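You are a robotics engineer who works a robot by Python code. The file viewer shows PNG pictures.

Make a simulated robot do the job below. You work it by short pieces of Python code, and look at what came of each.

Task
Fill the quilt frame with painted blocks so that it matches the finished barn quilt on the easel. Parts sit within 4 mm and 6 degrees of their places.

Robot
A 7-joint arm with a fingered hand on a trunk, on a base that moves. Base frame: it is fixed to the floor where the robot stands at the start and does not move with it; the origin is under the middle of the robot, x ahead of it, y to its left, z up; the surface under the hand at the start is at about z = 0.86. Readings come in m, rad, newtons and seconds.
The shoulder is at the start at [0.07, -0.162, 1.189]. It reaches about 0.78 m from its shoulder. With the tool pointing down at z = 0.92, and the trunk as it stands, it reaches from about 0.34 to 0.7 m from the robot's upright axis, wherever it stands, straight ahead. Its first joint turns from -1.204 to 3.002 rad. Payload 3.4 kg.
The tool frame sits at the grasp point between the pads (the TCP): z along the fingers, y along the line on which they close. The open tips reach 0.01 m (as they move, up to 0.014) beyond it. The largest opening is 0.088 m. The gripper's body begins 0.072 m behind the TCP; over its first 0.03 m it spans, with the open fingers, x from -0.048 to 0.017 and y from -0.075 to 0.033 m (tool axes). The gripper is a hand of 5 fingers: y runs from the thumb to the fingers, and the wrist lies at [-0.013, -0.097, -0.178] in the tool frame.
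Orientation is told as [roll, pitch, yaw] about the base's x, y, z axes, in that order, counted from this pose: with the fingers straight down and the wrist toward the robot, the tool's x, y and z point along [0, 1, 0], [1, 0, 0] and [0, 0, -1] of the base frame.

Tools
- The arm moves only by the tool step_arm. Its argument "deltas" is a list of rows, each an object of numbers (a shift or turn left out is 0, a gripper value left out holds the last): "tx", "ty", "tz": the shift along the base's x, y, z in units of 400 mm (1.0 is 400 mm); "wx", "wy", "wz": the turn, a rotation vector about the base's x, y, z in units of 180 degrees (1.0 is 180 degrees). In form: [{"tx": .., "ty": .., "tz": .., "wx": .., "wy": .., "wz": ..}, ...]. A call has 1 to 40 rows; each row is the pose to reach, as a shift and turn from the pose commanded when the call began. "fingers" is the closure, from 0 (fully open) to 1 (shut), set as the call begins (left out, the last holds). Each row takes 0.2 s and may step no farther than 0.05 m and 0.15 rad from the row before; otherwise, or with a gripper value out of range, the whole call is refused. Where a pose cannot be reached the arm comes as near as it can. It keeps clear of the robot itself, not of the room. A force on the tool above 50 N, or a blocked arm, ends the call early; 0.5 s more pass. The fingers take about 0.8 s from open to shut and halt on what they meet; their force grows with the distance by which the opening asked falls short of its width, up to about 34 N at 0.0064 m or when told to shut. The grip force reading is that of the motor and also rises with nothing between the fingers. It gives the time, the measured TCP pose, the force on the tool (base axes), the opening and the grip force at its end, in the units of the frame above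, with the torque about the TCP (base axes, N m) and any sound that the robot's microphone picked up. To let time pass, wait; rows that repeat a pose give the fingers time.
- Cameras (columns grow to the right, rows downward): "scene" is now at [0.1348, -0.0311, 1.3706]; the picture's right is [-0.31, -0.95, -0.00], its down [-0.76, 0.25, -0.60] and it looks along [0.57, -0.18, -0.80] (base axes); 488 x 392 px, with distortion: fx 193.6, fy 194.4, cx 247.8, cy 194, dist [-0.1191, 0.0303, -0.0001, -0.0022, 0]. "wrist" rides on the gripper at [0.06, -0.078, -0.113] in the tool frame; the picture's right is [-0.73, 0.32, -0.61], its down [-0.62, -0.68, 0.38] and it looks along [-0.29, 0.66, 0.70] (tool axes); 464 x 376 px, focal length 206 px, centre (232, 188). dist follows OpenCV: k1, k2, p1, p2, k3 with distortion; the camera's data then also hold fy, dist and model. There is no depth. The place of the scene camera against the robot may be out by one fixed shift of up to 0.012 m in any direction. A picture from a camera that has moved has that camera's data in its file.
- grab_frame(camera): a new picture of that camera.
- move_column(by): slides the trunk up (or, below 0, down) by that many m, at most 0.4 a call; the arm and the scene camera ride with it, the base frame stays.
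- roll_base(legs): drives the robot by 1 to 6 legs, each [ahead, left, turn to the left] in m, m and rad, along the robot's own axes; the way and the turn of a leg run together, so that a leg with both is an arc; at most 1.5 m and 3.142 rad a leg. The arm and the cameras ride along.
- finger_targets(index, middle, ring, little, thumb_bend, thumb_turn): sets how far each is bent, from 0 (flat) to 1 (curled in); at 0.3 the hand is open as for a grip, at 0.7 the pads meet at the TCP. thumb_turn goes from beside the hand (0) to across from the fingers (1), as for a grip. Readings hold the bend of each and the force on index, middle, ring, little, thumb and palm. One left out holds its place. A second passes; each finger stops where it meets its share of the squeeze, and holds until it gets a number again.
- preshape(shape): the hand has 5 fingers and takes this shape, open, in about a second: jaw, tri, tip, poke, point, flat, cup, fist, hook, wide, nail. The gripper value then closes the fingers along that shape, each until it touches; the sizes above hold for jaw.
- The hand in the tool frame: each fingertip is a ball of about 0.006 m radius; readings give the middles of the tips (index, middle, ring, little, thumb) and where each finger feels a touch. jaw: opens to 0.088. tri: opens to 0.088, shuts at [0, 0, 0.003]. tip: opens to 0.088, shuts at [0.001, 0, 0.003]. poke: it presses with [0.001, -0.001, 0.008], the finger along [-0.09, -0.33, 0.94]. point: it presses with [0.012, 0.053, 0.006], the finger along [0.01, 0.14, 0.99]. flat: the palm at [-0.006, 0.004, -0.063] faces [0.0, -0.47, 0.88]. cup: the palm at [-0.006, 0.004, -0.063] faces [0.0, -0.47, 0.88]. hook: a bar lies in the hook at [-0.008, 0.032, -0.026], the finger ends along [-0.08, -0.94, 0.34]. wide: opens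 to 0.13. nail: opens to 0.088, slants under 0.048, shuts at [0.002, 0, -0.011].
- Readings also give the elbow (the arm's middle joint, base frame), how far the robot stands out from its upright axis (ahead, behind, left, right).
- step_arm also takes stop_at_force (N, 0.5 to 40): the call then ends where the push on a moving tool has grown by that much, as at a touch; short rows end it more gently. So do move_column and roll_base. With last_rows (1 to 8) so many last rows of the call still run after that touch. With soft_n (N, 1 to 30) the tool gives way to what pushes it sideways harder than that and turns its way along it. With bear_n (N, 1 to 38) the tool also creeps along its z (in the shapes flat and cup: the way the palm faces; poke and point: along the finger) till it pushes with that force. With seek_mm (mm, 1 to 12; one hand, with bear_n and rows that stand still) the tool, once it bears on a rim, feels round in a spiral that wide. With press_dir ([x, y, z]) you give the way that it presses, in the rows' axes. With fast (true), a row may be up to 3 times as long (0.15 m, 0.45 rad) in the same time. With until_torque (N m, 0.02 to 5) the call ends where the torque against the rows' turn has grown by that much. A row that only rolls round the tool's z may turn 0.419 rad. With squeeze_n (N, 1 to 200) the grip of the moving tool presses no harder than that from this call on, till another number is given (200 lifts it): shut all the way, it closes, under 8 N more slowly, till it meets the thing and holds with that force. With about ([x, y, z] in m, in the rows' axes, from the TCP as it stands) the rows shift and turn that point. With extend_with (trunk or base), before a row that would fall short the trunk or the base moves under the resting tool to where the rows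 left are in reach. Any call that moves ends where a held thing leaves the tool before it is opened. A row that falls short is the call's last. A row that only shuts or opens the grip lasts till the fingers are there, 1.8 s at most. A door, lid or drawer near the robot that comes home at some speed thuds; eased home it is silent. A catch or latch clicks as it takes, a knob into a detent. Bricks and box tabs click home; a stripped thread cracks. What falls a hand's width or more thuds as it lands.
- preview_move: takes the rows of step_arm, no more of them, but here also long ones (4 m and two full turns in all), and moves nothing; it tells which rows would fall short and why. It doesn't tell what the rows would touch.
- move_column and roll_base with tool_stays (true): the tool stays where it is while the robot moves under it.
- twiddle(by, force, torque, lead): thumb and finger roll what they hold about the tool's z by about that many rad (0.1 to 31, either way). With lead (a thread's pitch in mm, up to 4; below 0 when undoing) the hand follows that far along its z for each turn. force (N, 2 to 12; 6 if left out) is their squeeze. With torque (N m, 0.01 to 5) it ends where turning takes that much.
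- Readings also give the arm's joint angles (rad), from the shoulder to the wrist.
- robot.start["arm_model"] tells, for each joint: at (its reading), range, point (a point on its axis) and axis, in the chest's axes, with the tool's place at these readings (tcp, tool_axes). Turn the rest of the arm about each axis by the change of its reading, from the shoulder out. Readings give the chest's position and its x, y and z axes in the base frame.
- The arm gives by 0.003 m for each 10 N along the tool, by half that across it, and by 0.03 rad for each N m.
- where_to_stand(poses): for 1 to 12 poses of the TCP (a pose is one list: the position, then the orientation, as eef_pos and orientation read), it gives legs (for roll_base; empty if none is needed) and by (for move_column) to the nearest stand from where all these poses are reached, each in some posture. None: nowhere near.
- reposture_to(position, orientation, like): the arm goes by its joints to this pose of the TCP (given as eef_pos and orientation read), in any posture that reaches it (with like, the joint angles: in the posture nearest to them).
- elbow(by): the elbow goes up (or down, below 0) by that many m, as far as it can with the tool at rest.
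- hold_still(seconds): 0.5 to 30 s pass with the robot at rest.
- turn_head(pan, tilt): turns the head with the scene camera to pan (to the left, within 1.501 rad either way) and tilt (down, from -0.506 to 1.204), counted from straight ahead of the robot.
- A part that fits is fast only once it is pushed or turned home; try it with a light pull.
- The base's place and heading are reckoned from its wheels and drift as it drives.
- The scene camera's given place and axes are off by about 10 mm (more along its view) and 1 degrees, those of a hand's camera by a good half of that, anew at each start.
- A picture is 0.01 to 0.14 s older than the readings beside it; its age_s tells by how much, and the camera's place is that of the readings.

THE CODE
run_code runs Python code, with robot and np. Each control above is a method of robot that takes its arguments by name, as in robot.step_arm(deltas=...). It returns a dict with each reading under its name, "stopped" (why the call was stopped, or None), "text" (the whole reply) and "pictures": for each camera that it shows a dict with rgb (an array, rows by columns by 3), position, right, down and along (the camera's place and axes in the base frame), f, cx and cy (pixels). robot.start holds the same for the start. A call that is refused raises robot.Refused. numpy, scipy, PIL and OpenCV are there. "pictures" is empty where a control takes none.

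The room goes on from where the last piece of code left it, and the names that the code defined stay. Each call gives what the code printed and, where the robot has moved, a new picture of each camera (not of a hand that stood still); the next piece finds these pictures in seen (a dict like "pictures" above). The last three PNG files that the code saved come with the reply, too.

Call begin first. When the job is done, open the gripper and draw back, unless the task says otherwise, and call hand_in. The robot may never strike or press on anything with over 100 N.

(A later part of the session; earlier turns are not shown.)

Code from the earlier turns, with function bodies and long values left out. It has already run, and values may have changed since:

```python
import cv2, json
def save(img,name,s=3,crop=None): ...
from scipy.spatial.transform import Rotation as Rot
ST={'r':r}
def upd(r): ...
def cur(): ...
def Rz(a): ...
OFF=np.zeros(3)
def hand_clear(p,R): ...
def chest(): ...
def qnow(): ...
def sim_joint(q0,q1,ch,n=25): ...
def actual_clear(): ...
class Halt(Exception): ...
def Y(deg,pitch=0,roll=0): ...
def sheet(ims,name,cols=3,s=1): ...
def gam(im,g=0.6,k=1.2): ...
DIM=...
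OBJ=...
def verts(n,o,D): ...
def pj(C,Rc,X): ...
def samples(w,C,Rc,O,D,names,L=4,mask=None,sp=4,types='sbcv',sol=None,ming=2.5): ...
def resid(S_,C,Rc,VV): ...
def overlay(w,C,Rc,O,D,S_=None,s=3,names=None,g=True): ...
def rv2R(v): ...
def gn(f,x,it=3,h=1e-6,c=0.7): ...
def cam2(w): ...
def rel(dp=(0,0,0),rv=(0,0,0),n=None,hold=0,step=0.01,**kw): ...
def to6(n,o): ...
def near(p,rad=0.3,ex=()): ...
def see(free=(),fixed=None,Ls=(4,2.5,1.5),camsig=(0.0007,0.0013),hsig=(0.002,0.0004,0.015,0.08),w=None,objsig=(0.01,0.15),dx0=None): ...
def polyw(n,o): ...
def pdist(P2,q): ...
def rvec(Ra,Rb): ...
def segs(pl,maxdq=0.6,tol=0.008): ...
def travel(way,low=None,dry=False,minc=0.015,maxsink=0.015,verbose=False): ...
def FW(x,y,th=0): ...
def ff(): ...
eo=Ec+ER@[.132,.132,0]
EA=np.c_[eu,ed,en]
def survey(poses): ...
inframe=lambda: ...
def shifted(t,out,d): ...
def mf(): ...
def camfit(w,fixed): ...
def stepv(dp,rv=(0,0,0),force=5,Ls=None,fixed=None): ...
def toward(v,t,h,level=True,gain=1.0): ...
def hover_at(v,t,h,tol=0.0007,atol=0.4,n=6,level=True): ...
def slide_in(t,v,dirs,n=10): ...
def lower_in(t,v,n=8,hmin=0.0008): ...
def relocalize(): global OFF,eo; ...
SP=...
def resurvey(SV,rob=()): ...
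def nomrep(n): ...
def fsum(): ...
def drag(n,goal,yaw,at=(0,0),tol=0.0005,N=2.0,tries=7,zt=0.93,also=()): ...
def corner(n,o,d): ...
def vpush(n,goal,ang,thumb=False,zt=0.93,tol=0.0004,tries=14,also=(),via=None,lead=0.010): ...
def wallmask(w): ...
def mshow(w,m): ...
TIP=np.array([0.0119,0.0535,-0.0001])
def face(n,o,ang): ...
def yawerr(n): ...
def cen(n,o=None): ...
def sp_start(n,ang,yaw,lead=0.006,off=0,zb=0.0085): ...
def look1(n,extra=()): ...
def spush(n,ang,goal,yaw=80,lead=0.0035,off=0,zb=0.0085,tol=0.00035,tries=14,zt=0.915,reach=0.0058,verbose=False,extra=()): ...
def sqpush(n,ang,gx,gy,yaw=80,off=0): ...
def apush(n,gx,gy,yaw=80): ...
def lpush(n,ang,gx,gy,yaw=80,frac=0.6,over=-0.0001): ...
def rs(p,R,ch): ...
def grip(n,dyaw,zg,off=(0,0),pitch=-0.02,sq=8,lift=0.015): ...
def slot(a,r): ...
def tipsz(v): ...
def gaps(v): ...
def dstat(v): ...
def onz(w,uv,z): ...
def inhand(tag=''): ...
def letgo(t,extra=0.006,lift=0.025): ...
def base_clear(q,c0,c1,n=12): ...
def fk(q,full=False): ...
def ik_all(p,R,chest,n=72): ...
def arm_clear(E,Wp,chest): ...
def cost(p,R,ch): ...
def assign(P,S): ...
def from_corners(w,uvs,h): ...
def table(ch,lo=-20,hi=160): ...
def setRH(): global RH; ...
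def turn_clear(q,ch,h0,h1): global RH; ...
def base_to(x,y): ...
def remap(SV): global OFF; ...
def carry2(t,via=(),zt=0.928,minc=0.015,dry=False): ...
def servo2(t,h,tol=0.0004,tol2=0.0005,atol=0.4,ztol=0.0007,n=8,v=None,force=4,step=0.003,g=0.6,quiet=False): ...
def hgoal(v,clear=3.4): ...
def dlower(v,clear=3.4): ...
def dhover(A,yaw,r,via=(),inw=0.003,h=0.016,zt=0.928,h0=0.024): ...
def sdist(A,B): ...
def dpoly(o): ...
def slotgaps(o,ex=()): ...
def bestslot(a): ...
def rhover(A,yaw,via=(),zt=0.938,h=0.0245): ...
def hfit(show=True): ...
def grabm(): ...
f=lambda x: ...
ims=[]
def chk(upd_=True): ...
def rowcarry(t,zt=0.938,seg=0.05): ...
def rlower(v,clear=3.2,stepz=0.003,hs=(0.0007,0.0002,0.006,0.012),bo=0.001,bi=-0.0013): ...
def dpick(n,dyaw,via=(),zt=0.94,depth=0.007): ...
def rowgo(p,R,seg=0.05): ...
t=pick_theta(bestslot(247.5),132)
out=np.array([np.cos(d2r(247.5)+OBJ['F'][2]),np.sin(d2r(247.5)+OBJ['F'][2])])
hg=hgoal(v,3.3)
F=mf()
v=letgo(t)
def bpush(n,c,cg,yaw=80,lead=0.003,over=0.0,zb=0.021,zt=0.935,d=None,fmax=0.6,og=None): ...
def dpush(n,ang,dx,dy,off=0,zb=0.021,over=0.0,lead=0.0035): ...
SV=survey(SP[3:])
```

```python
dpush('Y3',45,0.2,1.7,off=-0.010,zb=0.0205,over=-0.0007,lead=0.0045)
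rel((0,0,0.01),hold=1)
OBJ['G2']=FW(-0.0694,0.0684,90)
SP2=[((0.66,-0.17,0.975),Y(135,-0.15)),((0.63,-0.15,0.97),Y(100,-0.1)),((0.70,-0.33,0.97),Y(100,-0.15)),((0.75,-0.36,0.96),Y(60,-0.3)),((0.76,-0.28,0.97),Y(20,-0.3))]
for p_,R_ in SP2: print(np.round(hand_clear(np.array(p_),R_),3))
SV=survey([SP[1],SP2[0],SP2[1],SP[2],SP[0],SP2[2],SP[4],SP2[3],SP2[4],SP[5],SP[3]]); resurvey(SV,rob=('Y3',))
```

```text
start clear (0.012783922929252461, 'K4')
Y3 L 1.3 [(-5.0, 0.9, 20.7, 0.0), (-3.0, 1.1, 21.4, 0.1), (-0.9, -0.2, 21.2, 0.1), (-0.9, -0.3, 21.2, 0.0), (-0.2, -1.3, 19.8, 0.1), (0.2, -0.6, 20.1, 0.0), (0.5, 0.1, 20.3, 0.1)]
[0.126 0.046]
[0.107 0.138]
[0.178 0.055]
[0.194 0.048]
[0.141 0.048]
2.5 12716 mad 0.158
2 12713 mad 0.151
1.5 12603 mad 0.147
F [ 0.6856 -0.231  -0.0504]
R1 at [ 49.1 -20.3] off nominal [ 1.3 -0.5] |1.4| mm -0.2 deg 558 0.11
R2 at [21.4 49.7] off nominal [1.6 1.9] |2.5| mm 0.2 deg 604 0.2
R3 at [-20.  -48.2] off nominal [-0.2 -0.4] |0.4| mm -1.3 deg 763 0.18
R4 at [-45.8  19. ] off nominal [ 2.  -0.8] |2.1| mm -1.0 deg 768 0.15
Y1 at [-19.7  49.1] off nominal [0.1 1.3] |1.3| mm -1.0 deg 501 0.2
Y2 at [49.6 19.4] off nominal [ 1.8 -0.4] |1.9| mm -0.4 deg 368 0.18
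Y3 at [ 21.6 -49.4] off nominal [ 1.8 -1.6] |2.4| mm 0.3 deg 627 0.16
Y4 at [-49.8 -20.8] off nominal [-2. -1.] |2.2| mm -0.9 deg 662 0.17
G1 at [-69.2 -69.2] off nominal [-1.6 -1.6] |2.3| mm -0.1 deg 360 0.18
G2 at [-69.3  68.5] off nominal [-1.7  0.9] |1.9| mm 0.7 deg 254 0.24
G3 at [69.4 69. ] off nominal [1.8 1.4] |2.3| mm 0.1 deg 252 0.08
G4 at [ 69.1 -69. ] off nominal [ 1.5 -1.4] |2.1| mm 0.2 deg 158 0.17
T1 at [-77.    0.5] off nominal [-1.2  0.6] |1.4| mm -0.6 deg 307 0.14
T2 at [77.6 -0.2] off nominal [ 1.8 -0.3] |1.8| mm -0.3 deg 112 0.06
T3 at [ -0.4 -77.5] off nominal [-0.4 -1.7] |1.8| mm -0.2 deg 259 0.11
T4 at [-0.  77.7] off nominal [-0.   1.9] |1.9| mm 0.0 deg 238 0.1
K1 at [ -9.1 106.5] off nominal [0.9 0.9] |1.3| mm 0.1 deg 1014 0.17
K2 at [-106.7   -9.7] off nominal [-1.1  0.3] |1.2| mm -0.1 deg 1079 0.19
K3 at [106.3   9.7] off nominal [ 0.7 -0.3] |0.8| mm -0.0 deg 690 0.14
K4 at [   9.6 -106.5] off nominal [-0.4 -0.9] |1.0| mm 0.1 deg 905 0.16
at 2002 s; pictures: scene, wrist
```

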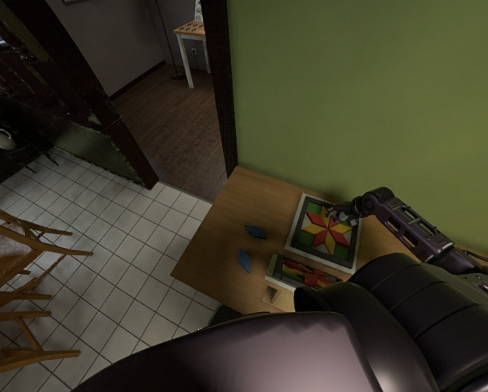

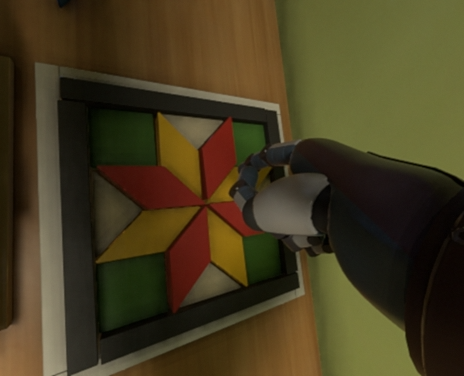

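```python
cams=[cam2(w) for w in SV]
for n in sorted(inframe()):
    o0=to6(n,OBJ[n]); o0[3:]=Rot.from_matrix(Rz(OBJ[n][2])).as_rotvec(); x=np.zeros(6); O=dict(OBJ)
    mk=lambda x:np.r_[o0[:3]+x[:3],Rot.from_matrix(rv2R(x[3:])@Rz(OBJ[n][2])).as_rotvec()]
    for L in (3,2,1.5):
        O[n]=mk(x); S2=[samples(w,*c,O,DIM,[n],L=L,sp=3,types='sc') for w,c in zip(SV,cams)]; ok=[(s,c) for s,c in zip(S2,cams) if s is not None and len(s['t'])]
        def f(x):
            VV={n:verts(n,mk(x),DIM)}; r_=np.concatenate([resid(s,*c,VV)*np.sqrt(s['w'])/0.5 for s,c in ok]); return np.r_[r_,x/[0.005,0.005,0.005,0.1,0.1,0.1]],len(r_)
        x,H=gn(f,x,3,c=max(0.8,L/2))
    print(n,'dxy',(x[:2]*1000).round(1),'height over floor %.1f'%(x[2]*1000),'tilt',np.degrees(x[3:5]).round(1),f(x)[1])
def rect(w,o,ex,ey,half=0.14,n=560):
    C,Rc=cam2(w); g=np.linspace(-half,half,n); X=o+g[None,:,None]*ex-g[:,None,None]*ey; u,z=pj(C,Rc,X.reshape(-1,3)); u=u.reshape(n,n,2).astype(np.float32)
    return cv2.remap(gam(w['rgb']),u[...,0],u[...,1],cv2.INTER_CUBIC)
print(eo,EA.round(3))
travel([(np.array([0.70,-0.24,1.0]),Y(90,0.0)),(np.array([0.62,-0.20,1.06]),Y(140,-0.35))]); upd(robot.hold_still(seconds=0.5)); wm=grabm()
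F=OBJ['F']; a=rect(SV[9],np.r_[F[:2],0.889],Rz(F[2])@[0,-1,0],Rz(F[2])@[1,0,0])
ce=eo+OFF+EA@[0.1325,0.1325,0.008] if abs((EA@[0,0,1])[1])<0.3 else eo+OFF+np.array([0.1325,0.1325,0.008])@EA
nrm=np.array([EA[:,2],EA[2]]); nrm=nrm[np.abs(nrm[:,1]).argmin()]; nrm=nrm*np.sign(nrm[0]); ex=np.cross([0,0,1],nrm); ex/=np.linalg.norm(ex); ey=np.cross(nrm,ex); print(ce,nrm,ex,ey)
save(np.hstack([rect(wm,ce,ex,ey),a]),'cmp.png',1)
```

```text
G1 dxy [0.1 0.1] height over floor -0.4 tilt [ 1.3 -0.9] 360
G2 dxy [ 0.1 -0. ] height over floor -0.1 tilt [0.6 1.3] 249
G3 dxy [-0.1 -0.1] height over floor 0.2 tilt [-0.1  0.4] 250
G4 dxy [-0. -0.] height over floor -0.0 tilt [0.6 0.1] 153
K1 dxy [-0.  -0.3] height over floor -0.1 tilt [-1.3  0. ] 1002
K2 dxy [ 0.8 -0.1] height over floor -0.0 tilt [-0.1 -2.5] 923
K3 dxy [-0.5  0.1] height over floor 0.2 tilt [-0.2  1.3] 681
K4 dxy [0.  0.3] height over floor 0.0 tilt [1.  0.1] 865
R1 dxy [ 0.  -0.1] height over floor -0.0 tilt [-0.2 -0. ] 526
R2 dxy [ 0.5 -0.3] height over floor 0.1 tilt [-0.5 -1.1] 517
R3 dxy [-0. -0.] height over floor 0.1 tilt [-0.   0.1] 662
R4 dxy [0.1 0.3] height over floor 0.1 tilt [ 0.7 -0.2] 709
T1 dxy [ 0.3 -0.1] height over floor 0.3 tilt [-0.5 -2. ] 386
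T2 dxy [0.  0.5] height over floor 0.1 tilt [-0.2  1.1] 112
T3 dxy [-0.  -0.1] height over floor -0.2 tilt [-0.8 -0.4] 259
T4 dxy [-0.6 -1.2] height over floor 2.3 tilt [-5.8  0.8] 237
Y1 dxy [-0.6 -0.4] height over floor -0.2 tilt [-1.1  2.1] 526
Y2 dxy [ 0.1 -0.5] height over floor 0.1 tilt [-2.   0.3] 369
Y3 dxy [0.2 0.2] height over floor -0.1 tilt [ 0.6 -0.6] 582
Y4 dxy [0.1 0. ] height over floor -0.1 tilt [ 0.2 -0.9] 626
[ 0.3886 -0.3161  1.1118] [[ 0.062  0.467  0.882]
 [ 0.998 -0.029 -0.055]
 [ 0.    -0.884  0.468]]
[ 0.4654 -0.1861  0.9985] [ 0.8818 -0.0549  0.4683] [ 0.0622  0.9981 -0.    ] [-0.4674  0.0291  0.8835]
at 2014 s; pictures: scene, wrist, cmp.png
```

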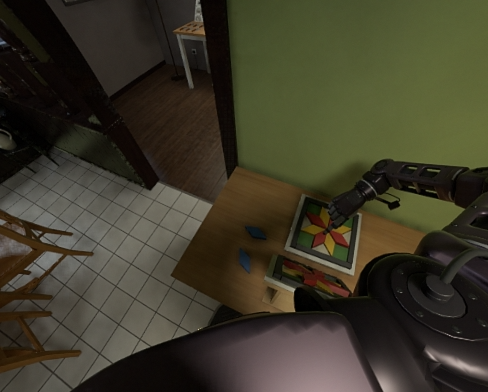

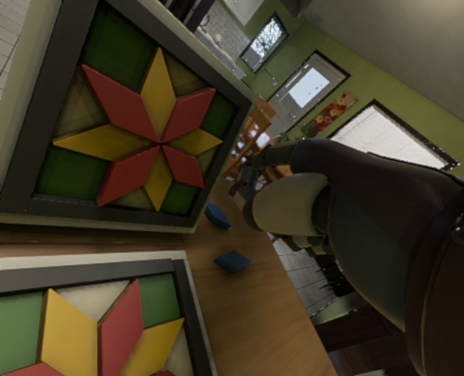

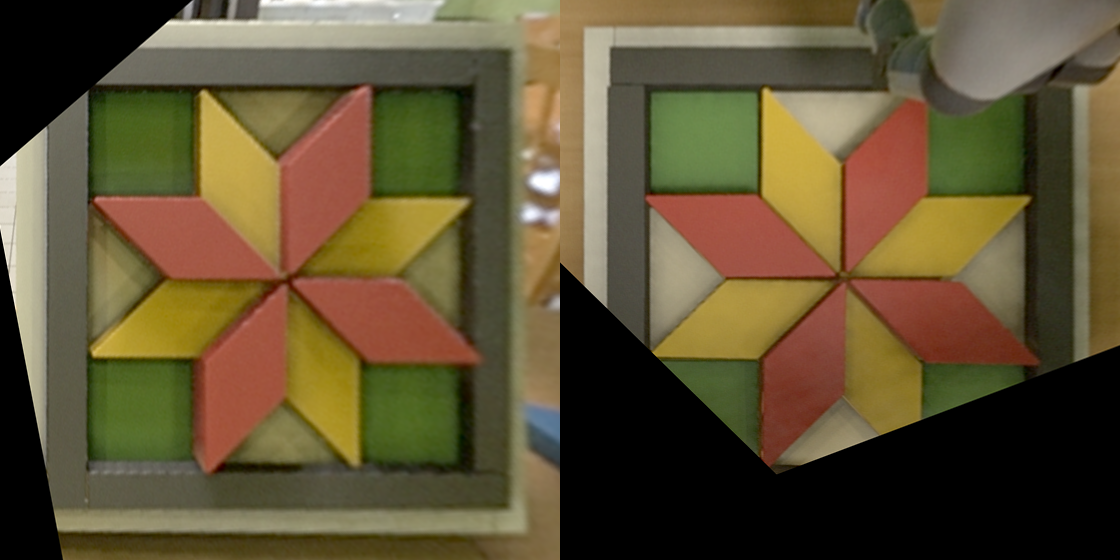

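```python
SP3=[((0.74,-0.17,0.95),Y(20,-0.3)),((0.75,-0.19,0.95),Y(-5,-0.3)),((0.72,-0.19,0.95),Y(-35,-0.2)),((0.70,-0.18,0.95),Y(-60,-0.1))]
for p_,R_ in SP3: print(np.round(hand_clear(np.array(p_),R_),3),rs(np.array(p_),R_,chest()))
travel([(np.array([0.69,-0.2,1.0]),Y(80,-0.2))])
S3=survey(SP3)
for w in S3: camfit(w,['F']+[m for m in inframe() if m!='T4'])
ims=[]
for w in S3:
    C,Rc=cam2(w); u=pj(C,Rc,np.array([np.r_[OBJ['T4'][:2],0.882]]))[0][0]; im=overlay(w,C,Rc,OBJ,DIM,s=4,names=['T4']); x0=int(np.clip(u[0]*4-350,0,1856-700)); y0=int(np.clip(u[1]*4-350,0,1504-700)); ims.append(im[y0:y0+700,x0:x0+700])
sheet(ims,'t4.png',2)
```

```text
[0.107 0.075] 0.00
[0.107 0.066] 0.00
[0.112 0.094] -
[0.139 0.12 ] -
Traceback (most recent call last):
  File "code187", line 3, in <module>
    travel([(np.array([0.69,-0.2,1.0]),Y(80,-0.2))])
    ~~~~~~^^^^^^^^^^^^^^^^^^^^^^^^^^^^^^^^^^^^^^^^^^
  File "code38", line 53, in travel
    if r['stopped'] or np.linalg.norm(cur()[0]-s['p'])>0.008 or abs(qnow()-s['q']).max()>0.7: raise Halt(f"travel {r['stopped']} {qnow()} {s['q']}")
                                                                                              ^^^^^^^^^^^^^^^^^^^^^^^^^^^^^^^^^^^^^^^^^^^^^^^^^^^^^^
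Halt: travel None [ 0.667  1.592 -1.4    1.581  2.716 -1.096 -2.14 ] [-0.3835  1.4188 -0.2575  1.4852  2.5404 -1.1671 -2.0752]
at 2020 s; pictures: scene, wrist
```

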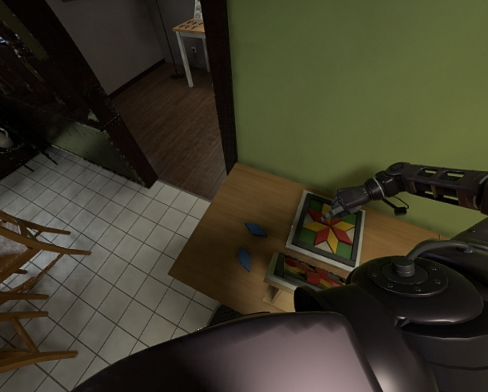

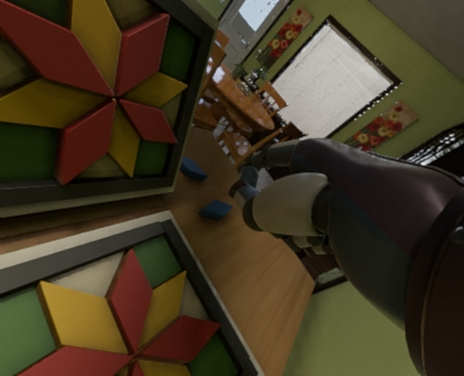

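```python
print(ST['r']['text']); print(actual_clear())
travel([(np.array([0.69,-0.2,0.98]),Y(80,-0.1))],dry=True);
```

```text
time: 2019.8
eef_pos: [0.6436, -0.1985, 1.0404]
orientation: [0.017, -0.301, 2.091]
force: [-0.6, 0.1, -0.3]
torque: [0.03, -0.05, 0.01]
opening: 0.0805
finger_force: 0.0
shape: point
bend: [0.29, 1.0, 1.0, 1.0, 0.98, 0.87]
finger forces: [0.0, 0.0, 0.0, 0.0, 0.1, 0.1]
fingertips: [[0.011, 0.0525, 0.0005], [-0.0082, -0.006, -0.0484], [-0.0211, -0.0076, -0.0518], [-0.0303, -0.0088, -0.056], [0.0154, 0.0259, -0.0228]]
joint angles: [0.667, 1.592, -1.4, 1.581, 2.716, -1.096, -2.14]
elbow: [0.5558, -0.41, 1.3593]
trunk travel left (down, up): [-0.857, 0.083]
robot x, y, heading: [0.196, -0.088, 0.658]
stands out: [0.338, 0.261, 0.261, 0.563]
chest position: [0.1992, -0.0912, 1.3715]
chest axes: [[0.7911, 0.6116, 0.0001], [-0.6116, 0.7911, 0.0026], [0.0015, -0.0021, 1.0]]
head pan, tilt: [-0.3, 1.002]
stops so far: 2
(np.float64(0.19139207286144133), np.float64(0.1523299645947214), np.float64(0.06795779475513487))
   [ 0.644 -0.198  1.04 ] [-0.7   1.38  0.18  1.56  2.45 -1.22 -1.95] 1.58 0.003 0.064
   [ 0.683 -0.2    0.989] [-0.71  1.14  0.3   1.66  2.02 -0.82 -1.36] 0.6 0.0 0.068
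   [ 0.69 -0.2   0.98] [-0.71  1.13  0.28  1.68  1.93 -0.74 -1.23] 0.13 0.0 0.108
  low [-0.71  1.13  0.28  1.68  1.93 -0.74 -1.23] 4.99
at 2020 s; pictures: none, as the robot has not moved
```

```python
for p_,R_ in [((0.67,-0.2,1.01),Y(100,-0.2)),((0.70,-0.19,0.975),Y(75,-0.15)),((0.72,-0.17,0.96),Y(55,-0.2))]:
    pc,Rc=cur(); r=rel(np.array(p_)-pc,rvec(Rc,R_),hold=1); print(r['stopped'],qnow(),np.round(actual_clear(),3))
SP3=[((0.74,-0.17,0.95),Y(20,-0.3)),((0.75,-0.19,0.95),Y(-5,-0.3)),((0.76,-0.18,0.94),Y(-18,-0.3)),((0.74,-0.07,0.95),Y(10,-0.2))]
for p_,R_ in SP3: print(np.round(hand_clear(np.array(p_),R_),3),rs(np.array(p_),R_,chest()))
travel([(np.array(SP3[0][0]),SP3[0][1])],dry=True);
```

```text
None [ 0.611  1.613 -1.449  1.63   2.866 -0.738 -2.093] [0.192 0.167 0.091]
None [ 1.236  1.637 -2.061  1.688  2.873 -0.55  -1.963] [0.18  0.152 0.104]
None [ 1.689  1.653 -2.505  1.719  2.873 -0.417 -1.888] [0.177 0.142 0.113]
[0.107 0.075] 0.00
[0.107 0.066] 0.02
[0.112 0.056] 0.87
[0.117 0.079] 0.04
   [ 0.693 -0.189  0.986] [-0.83  1.25  0.29  1.71  2.21 -0.6  -1.39] 2.8 0.004 0.093
   [ 0.704 -0.185  0.978] [-0.69  0.98  0.37  1.77  1.71 -0.64 -0.95] 0.5 0.0 0.09
   [ 0.714 -0.18   0.97 ] [-0.69  0.94  0.32  1.83  1.37 -0.46 -0.53] 0.42 0.0 0.082
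   [ 0.719 -0.178  0.966] [-0.68  0.92  0.29  1.86  1.08 -0.41 -0.21] 0.32 0.0 0.077
   [ 0.724 -0.176  0.962] [-0.66  0.9   0.25  1.88  0.74 -0.39  0.18] 0.38 0.0 0.071
   [ 0.73  -0.174  0.958] [-0.63  0.89  0.19  1.9   0.41 -0.43  0.54] 0.37 0.0 0.064
   [ 0.74 -0.17  0.95] [-0.54  0.86  0.07  1.92 -0.02 -0.6   1.05] 0.51 0.001 0.049
   [ 0.74 -0.17  0.95] [-0.54  1.06 -0.11  1.92 -0.22 -0.63  1.44] 0.39 0.0 0.049
  low [-0.54  1.06 -0.11  1.92 -0.22 -0.63  1.44] 16.57
at 2024 s; pictures: scene, wrist
```

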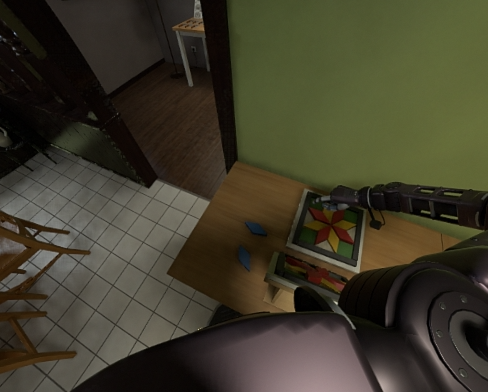

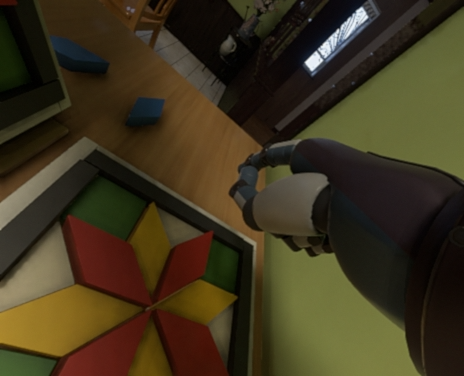

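```python
for p_,R_ in [((0.71,-0.10,0.98),Y(65,-0.1)),((0.70,-0.02,0.98),Y(70,-0.1)),((0.69,0.06,0.98),Y(70,-0.1))]:
    pc,Rc=cur(); r=rel(np.array(p_)-pc,rvec(Rc,R_),hold=1); print(r['stopped'],'short' in r['text'],qnow(),np.round(actual_clear(),3),r['elbow'])
    if min(actual_clear())<0.04: break
travel([(np.array(SP3[3][0]),SP3[3][1])],dry=True);
```

```text
None False [ 1.7    1.379 -2.567  1.878  2.882  0.106 -1.517] [0.181 0.136 0.1  ] [0.5963, -0.3629, 1.3457]
None False [ 1.609  1.115 -2.496  1.852  2.834  0.202 -1.344] [0.187 0.129 0.115] [0.6376, -0.2931, 1.3501]
None False [ 1.627  0.826 -2.534  1.81   2.883  0.349 -1.161] [0.182 0.137 0.131] [0.6605, -0.2056, 1.3567]
   [0.69  0.061 0.98 ] [ 0.87  1.04 -1.44  1.81  0.71 -0.5   0.55] 2.17 0.001 0.116
   [0.712 0.003 0.967] [ 0.32  1.04 -0.87  1.92  0.24 -0.78  0.99] 0.57 0.0 0.106
   [ 0.74 -0.07  0.95] [ 0.11  0.99 -0.7   1.92 -0.06 -1.11  1.49] 0.51 0.0 0.079
  low [ 0.11  0.99 -0.7   1.92 -0.06 -1.11  1.49] 10.81
at 2031 s; pictures: scene, wrist
```

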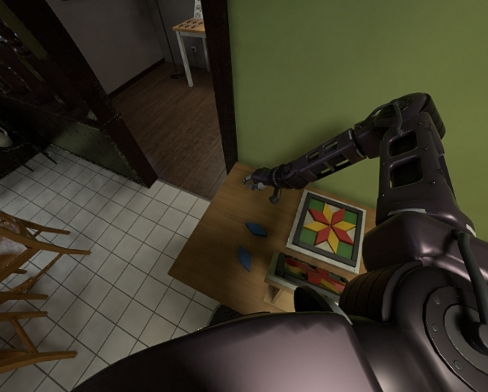

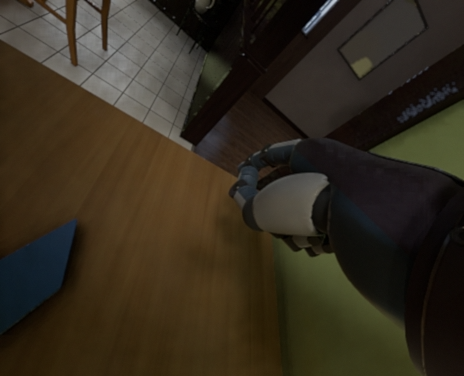

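```python
rel((-0.03,0,0.03),hold=1)
pl=travel([(np.array([0.66,0.06,1.01]),Y(60,-0.1))],dry=True); o=sim_joint(qnow(),segs(pl)[0]['q'],chest(),9); print(o.round(3))
if o[:,3:].min()>0.06 and o[:,2].min()>0.98:
    travel([(np.array([0.66,0.06,1.01]),Y(60,-0.1))]); print(qnow())
    S3=survey([SP3[3],SP3[0],SP3[1]])
    for w in S3: camfit(w,['F']+[m for m in inframe() if m!='T4'])
    ims=[]
    for w in S3:
        C,Rc=cam2(w); u=pj(C,Rc,np.array([np.r_[OBJ['T4'][:2],0.882]]))[0][0]; im=overlay(w,C,Rc,OBJ,DIM,s=4,names=['T4']); x0=int(np.clip(u[0]*4-320,0,1856-640)); y0=int(np.clip(u[1]*4-320,0,1504-640)); ims.append(gam(im[y0:y0+640,x0:x0+640],0.9,1.15))
    sheet(ims,'t4.png',3)
```

```text
[0.678 0.06  0.99 ] [ 0.86  1.07 -1.43  1.88  0.66 -0.52  0.6 ] 2.21 0.001 0.107
   [0.66 0.06 1.01] [ 0.85  1.07 -1.4   2.05  0.44 -0.77  0.95] 0.36 0.0 0.124
  low [ 0.85  1.07 -1.4   2.05  0.44 -0.77  0.95] 10.93
[[0.678 0.061 0.991 0.13  0.143 0.176]
 [0.639 0.092 0.999 0.122 0.172 0.168]
 [0.607 0.108 1.008 0.115 0.178 0.163]
 [0.585 0.113 1.012 0.11  0.182 0.161]
 [0.576 0.11  1.01  0.107 0.183 0.16 ]
 [0.582 0.102 1.004 0.107 0.181 0.162]
 [0.601 0.091 0.996 0.11  0.177 0.163]
 [0.634 0.078 0.99  0.117 0.17  0.158]
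 [0.678 0.06  0.99  0.129 0.143 0.154]]
[ 0.787  1.058 -1.321  2.047  0.456 -0.794  0.906]
at 2044 s; pictures: scene, wrist, t4.png
```

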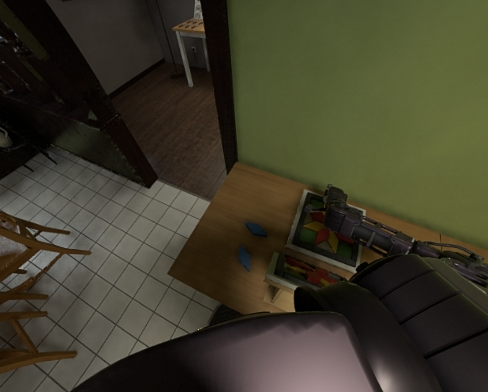

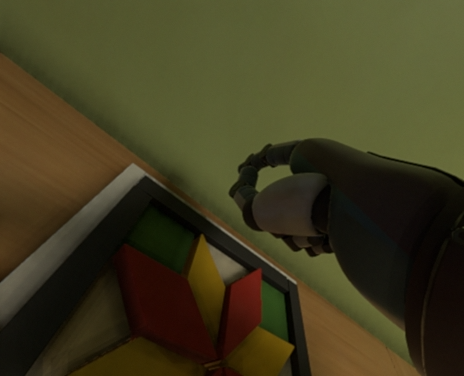

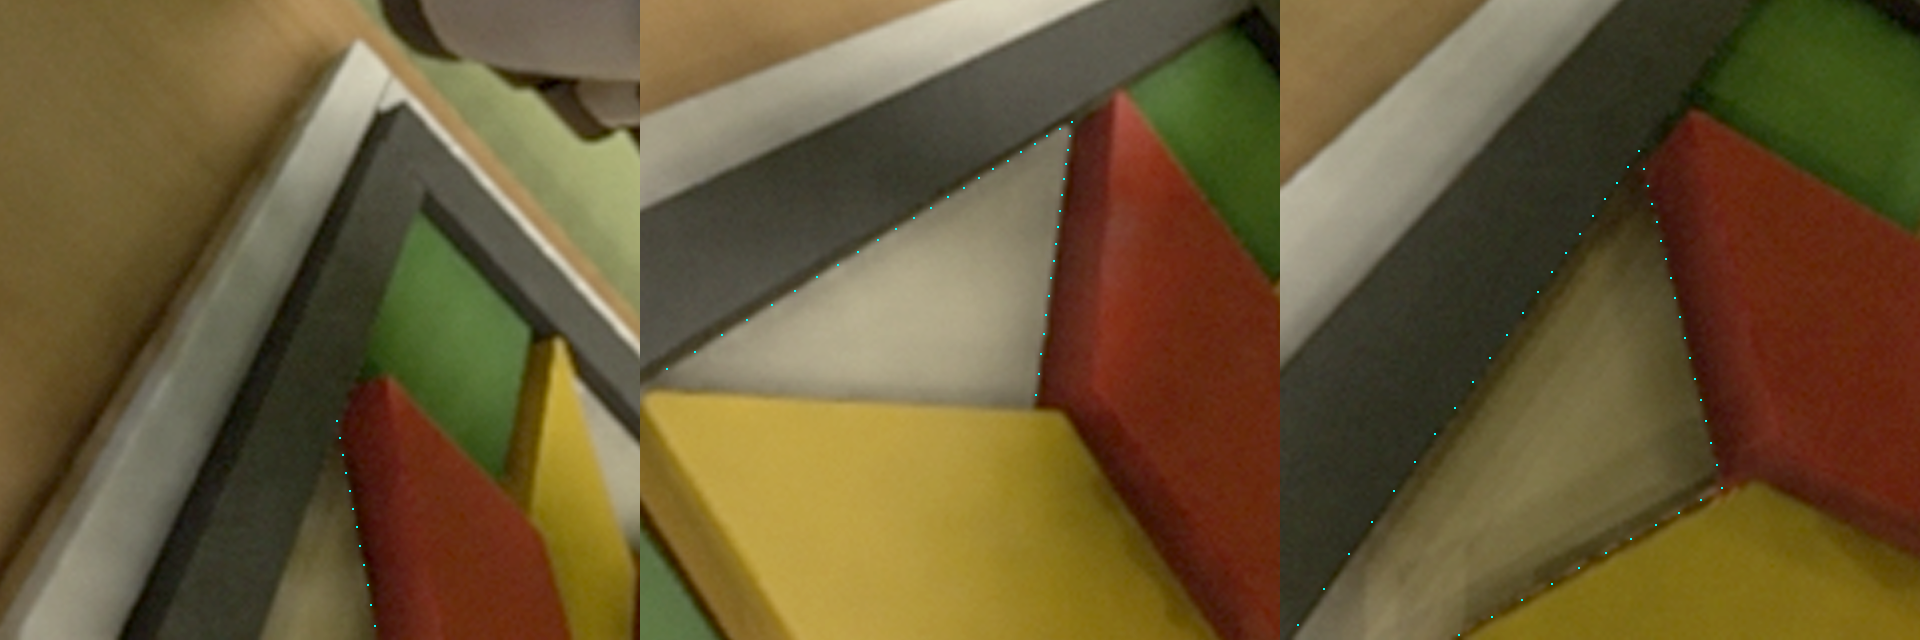

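```python
def fit6(n,ws):
    cams=[cam2(w) for w in ws]; o0=to6(n,OBJ[n]); x=np.zeros(6); O=dict(OBJ)
    mk=lambda x:np.r_[o0[:3]+x[:3],Rot.from_matrix(rv2R(x[3:])@Rz(OBJ[n][2])).as_rotvec()]
    for L in (3,2,1.5):
        O[n]=mk(x); S2=[samples(w,*c,O,DIM,[n],L=L,sp=3,types='sc') for w,c in zip(ws,cams)]; ok=[(s,c) for s,c in zip(S2,cams) if s is not None and len(s['t'])]
        def f(x):
            VV={n:verts(n,mk(x),DIM)}; r_=np.concatenate([resid(s,*c,VV)*np.sqrt(s['w'])/0.5 for s,c in ok]); return np.r_[r_,x/[0.005,0.005,0.005,0.1,0.1,0.1]],len(r_)
        x,H=gn(f,x,3,c=max(0.8,L/2))
    sd=np.sqrt(np.diag(np.linalg.inv(H)))
    print(n,'dxy',(x[:2]*1000).round(1),'height %.1f'%(x[2]*1000),'tilt',np.degrees(x[3:5]).round(1),'sd',(sd[2]*1000).round(2),np.degrees(sd[3:5]).round(1),f(x)[1])
fit6('T4',SV+S3); fit6('T4',S3+SV[8:])
for w in SV+S3:
    c=cam2(w); s=samples(w,*c,OBJ,DIM,['T4'],L=3,sp=3,types='sc')
    if s is None or not len(s['t']): continue
    print(c[0].round(2),{(int(a),int(b)):(int(((s['a']==a)&(s['b']==b)).sum()),float(np.median(s['off'][(s['a']==a)&(s['b']==b)]).round(2))) for a,b in set(zip(s['a'],s['b']))})
```

```text
T4 dxy [-1.  -0.4] height 0.9 tilt [-1.2 -0.2] sd 0.12 [0.4 0.2] 387
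T4 dxy [-1.  -0.4] height 1.0 tilt [-1.4 -0.4] sd 0.14 [0.7 0.4] 232
[ 0.63 -0.3   1.09] {(4, 5): (19, -0.1)}
[ 0.69 -0.28  1.07] {(4, 5): (23, -0.03), (3, 4): (1, 1.72)}
[ 0.59 -0.25  1.07] {(4, 5): (20, 0.1), (3, 4): (12, 0.0)}
[ 0.62 -0.2   1.09] {(4, 5): (20, -0.13), (3, 4): (13, 0.02)}
[ 0.6  -0.35  1.1 ] {(4, 5): (5, -0.28)}
[ 0.66 -0.44  1.07] {(4, 5): (4, -0.13)}
[ 0.67 -0.26  1.08] {(4, 5): (25, 0.05), (3, 4): (1, 0.64)}
[ 0.64 -0.43  1.04] {(4, 5): (13, -0.37)}
[ 0.64 -0.26  1.05] {(4, 5): (13, -0.01)}
[ 0.69 -0.19  1.08] {(4, 5): (37, 0.05)}
[ 0.61 -0.23  1.09] {(4, 5): (20, -0.13), (3, 4): (12, -0.12)}
[ 0.63 -0.03  1.05] {(3, 4): (17, -0.04)}
[ 0.62 -0.15  1.03] {(5, 3): (1, 2.04), (4, 5): (44, 0.11), (3, 4): (23, -0.12)}
[ 0.65 -0.12  1.03] {(5, 3): (27, -1.84), (3, 4): (26, 0.11)}
at 2044 s; pictures: none, as the robot has not moved
```

```python
travel([(np.array([0.73,-0.12,0.99]),Y(25,-0.1)),(np.array([0.68,0.02,1.02]),Y(60,-0.05)),(np.array([0.60,0.13,1.07]),Y(80,0))])
upd(robot.preshape(shape='jaw')); upd(robot.step_arm(deltas=[{}]*3,fingers=0.0,squeeze_n=200)); r=upd(robot.hold_still(seconds=2))
print(r['eef_pos'],r['opening'],r['finger forces'],r.get('mean force'),np.round(actual_clear(),3))
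upd(robot.turn_head(pan=-0.75,tilt=0.85)); s=robot.grab_frame(camera='scene')['pictures']['scene']; save(gam(s['rgb']),'final.png',3)
```

```text
[0.5986, 0.1308, 1.0706] 0.0828 [0.1, 0.1, 0.0, 0.0, 0.0, 0.0] [0.0, -0.01, -0.39] [0.145 0.152 0.224]
at 2054 s; pictures: scene, wrist, final.png
```

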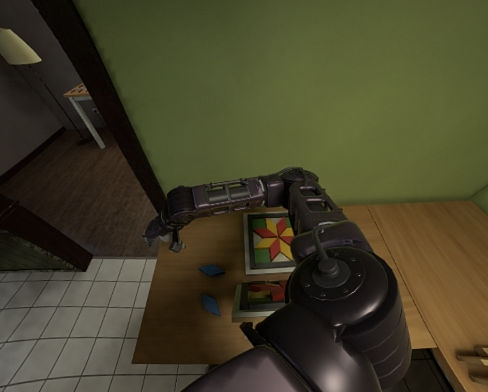

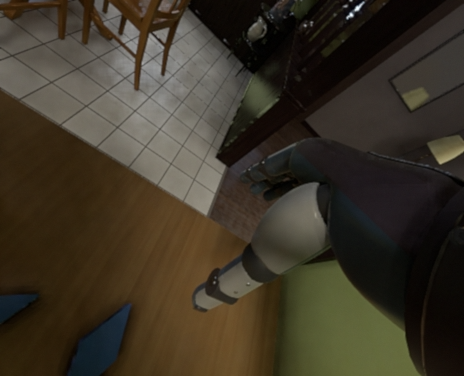

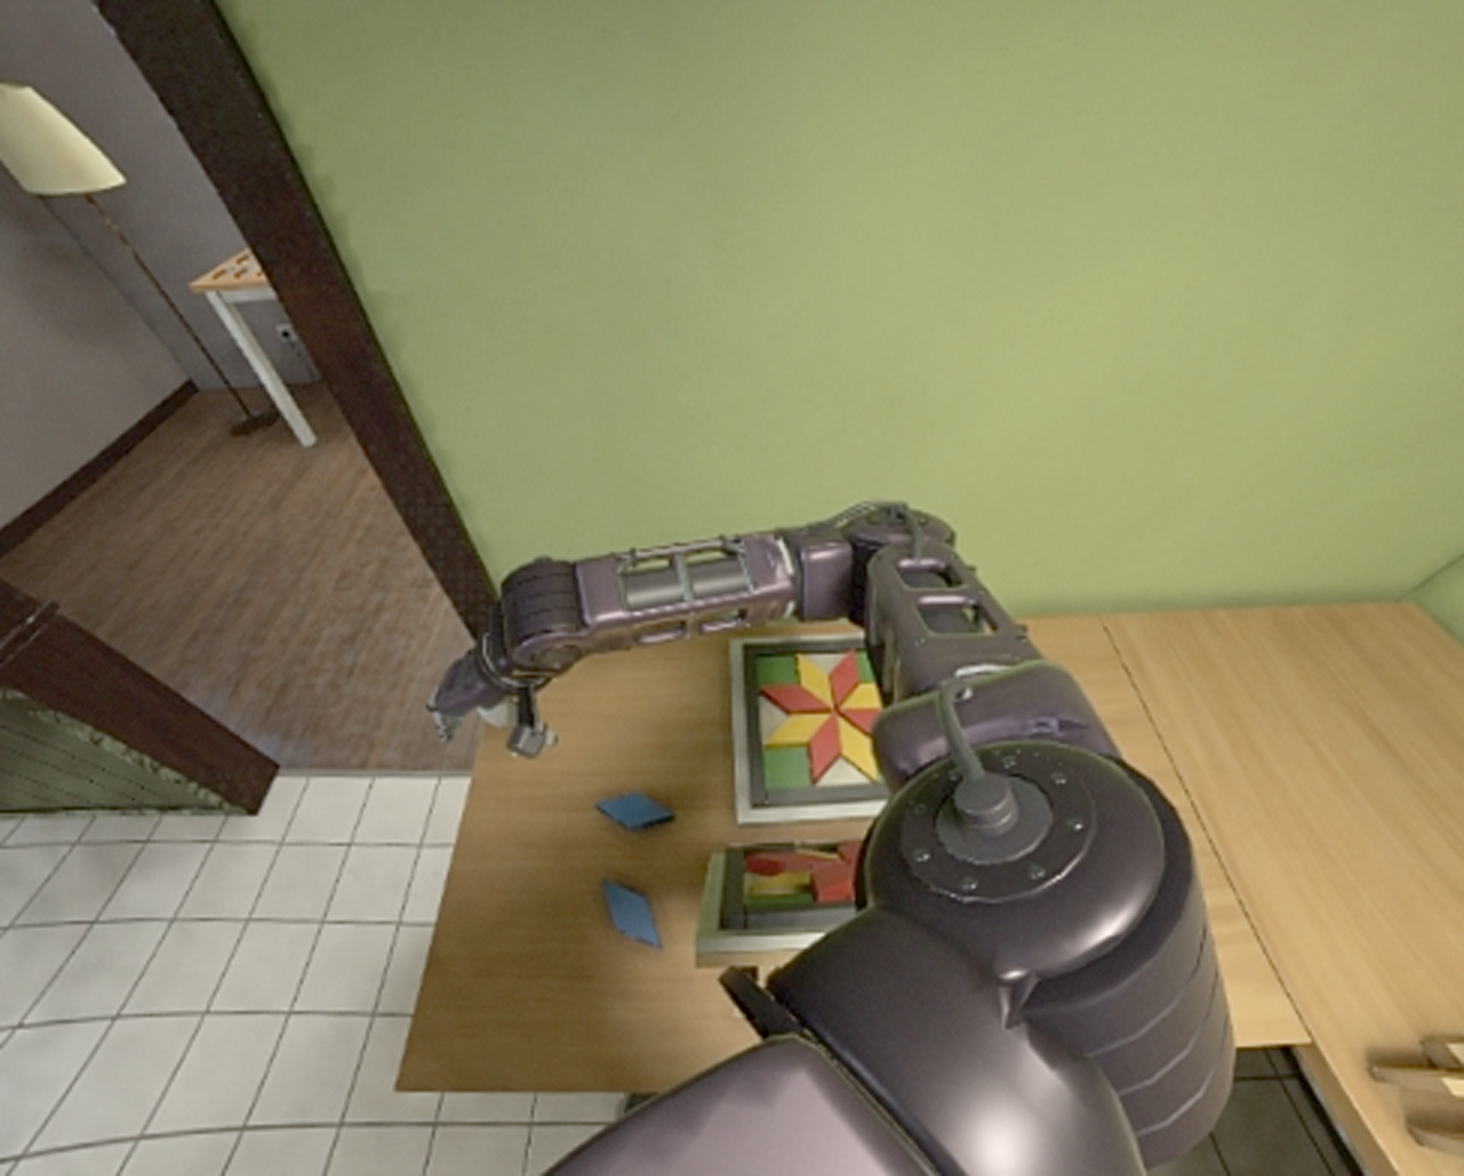

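Request:
hand_in()

```text
Handed in.
```

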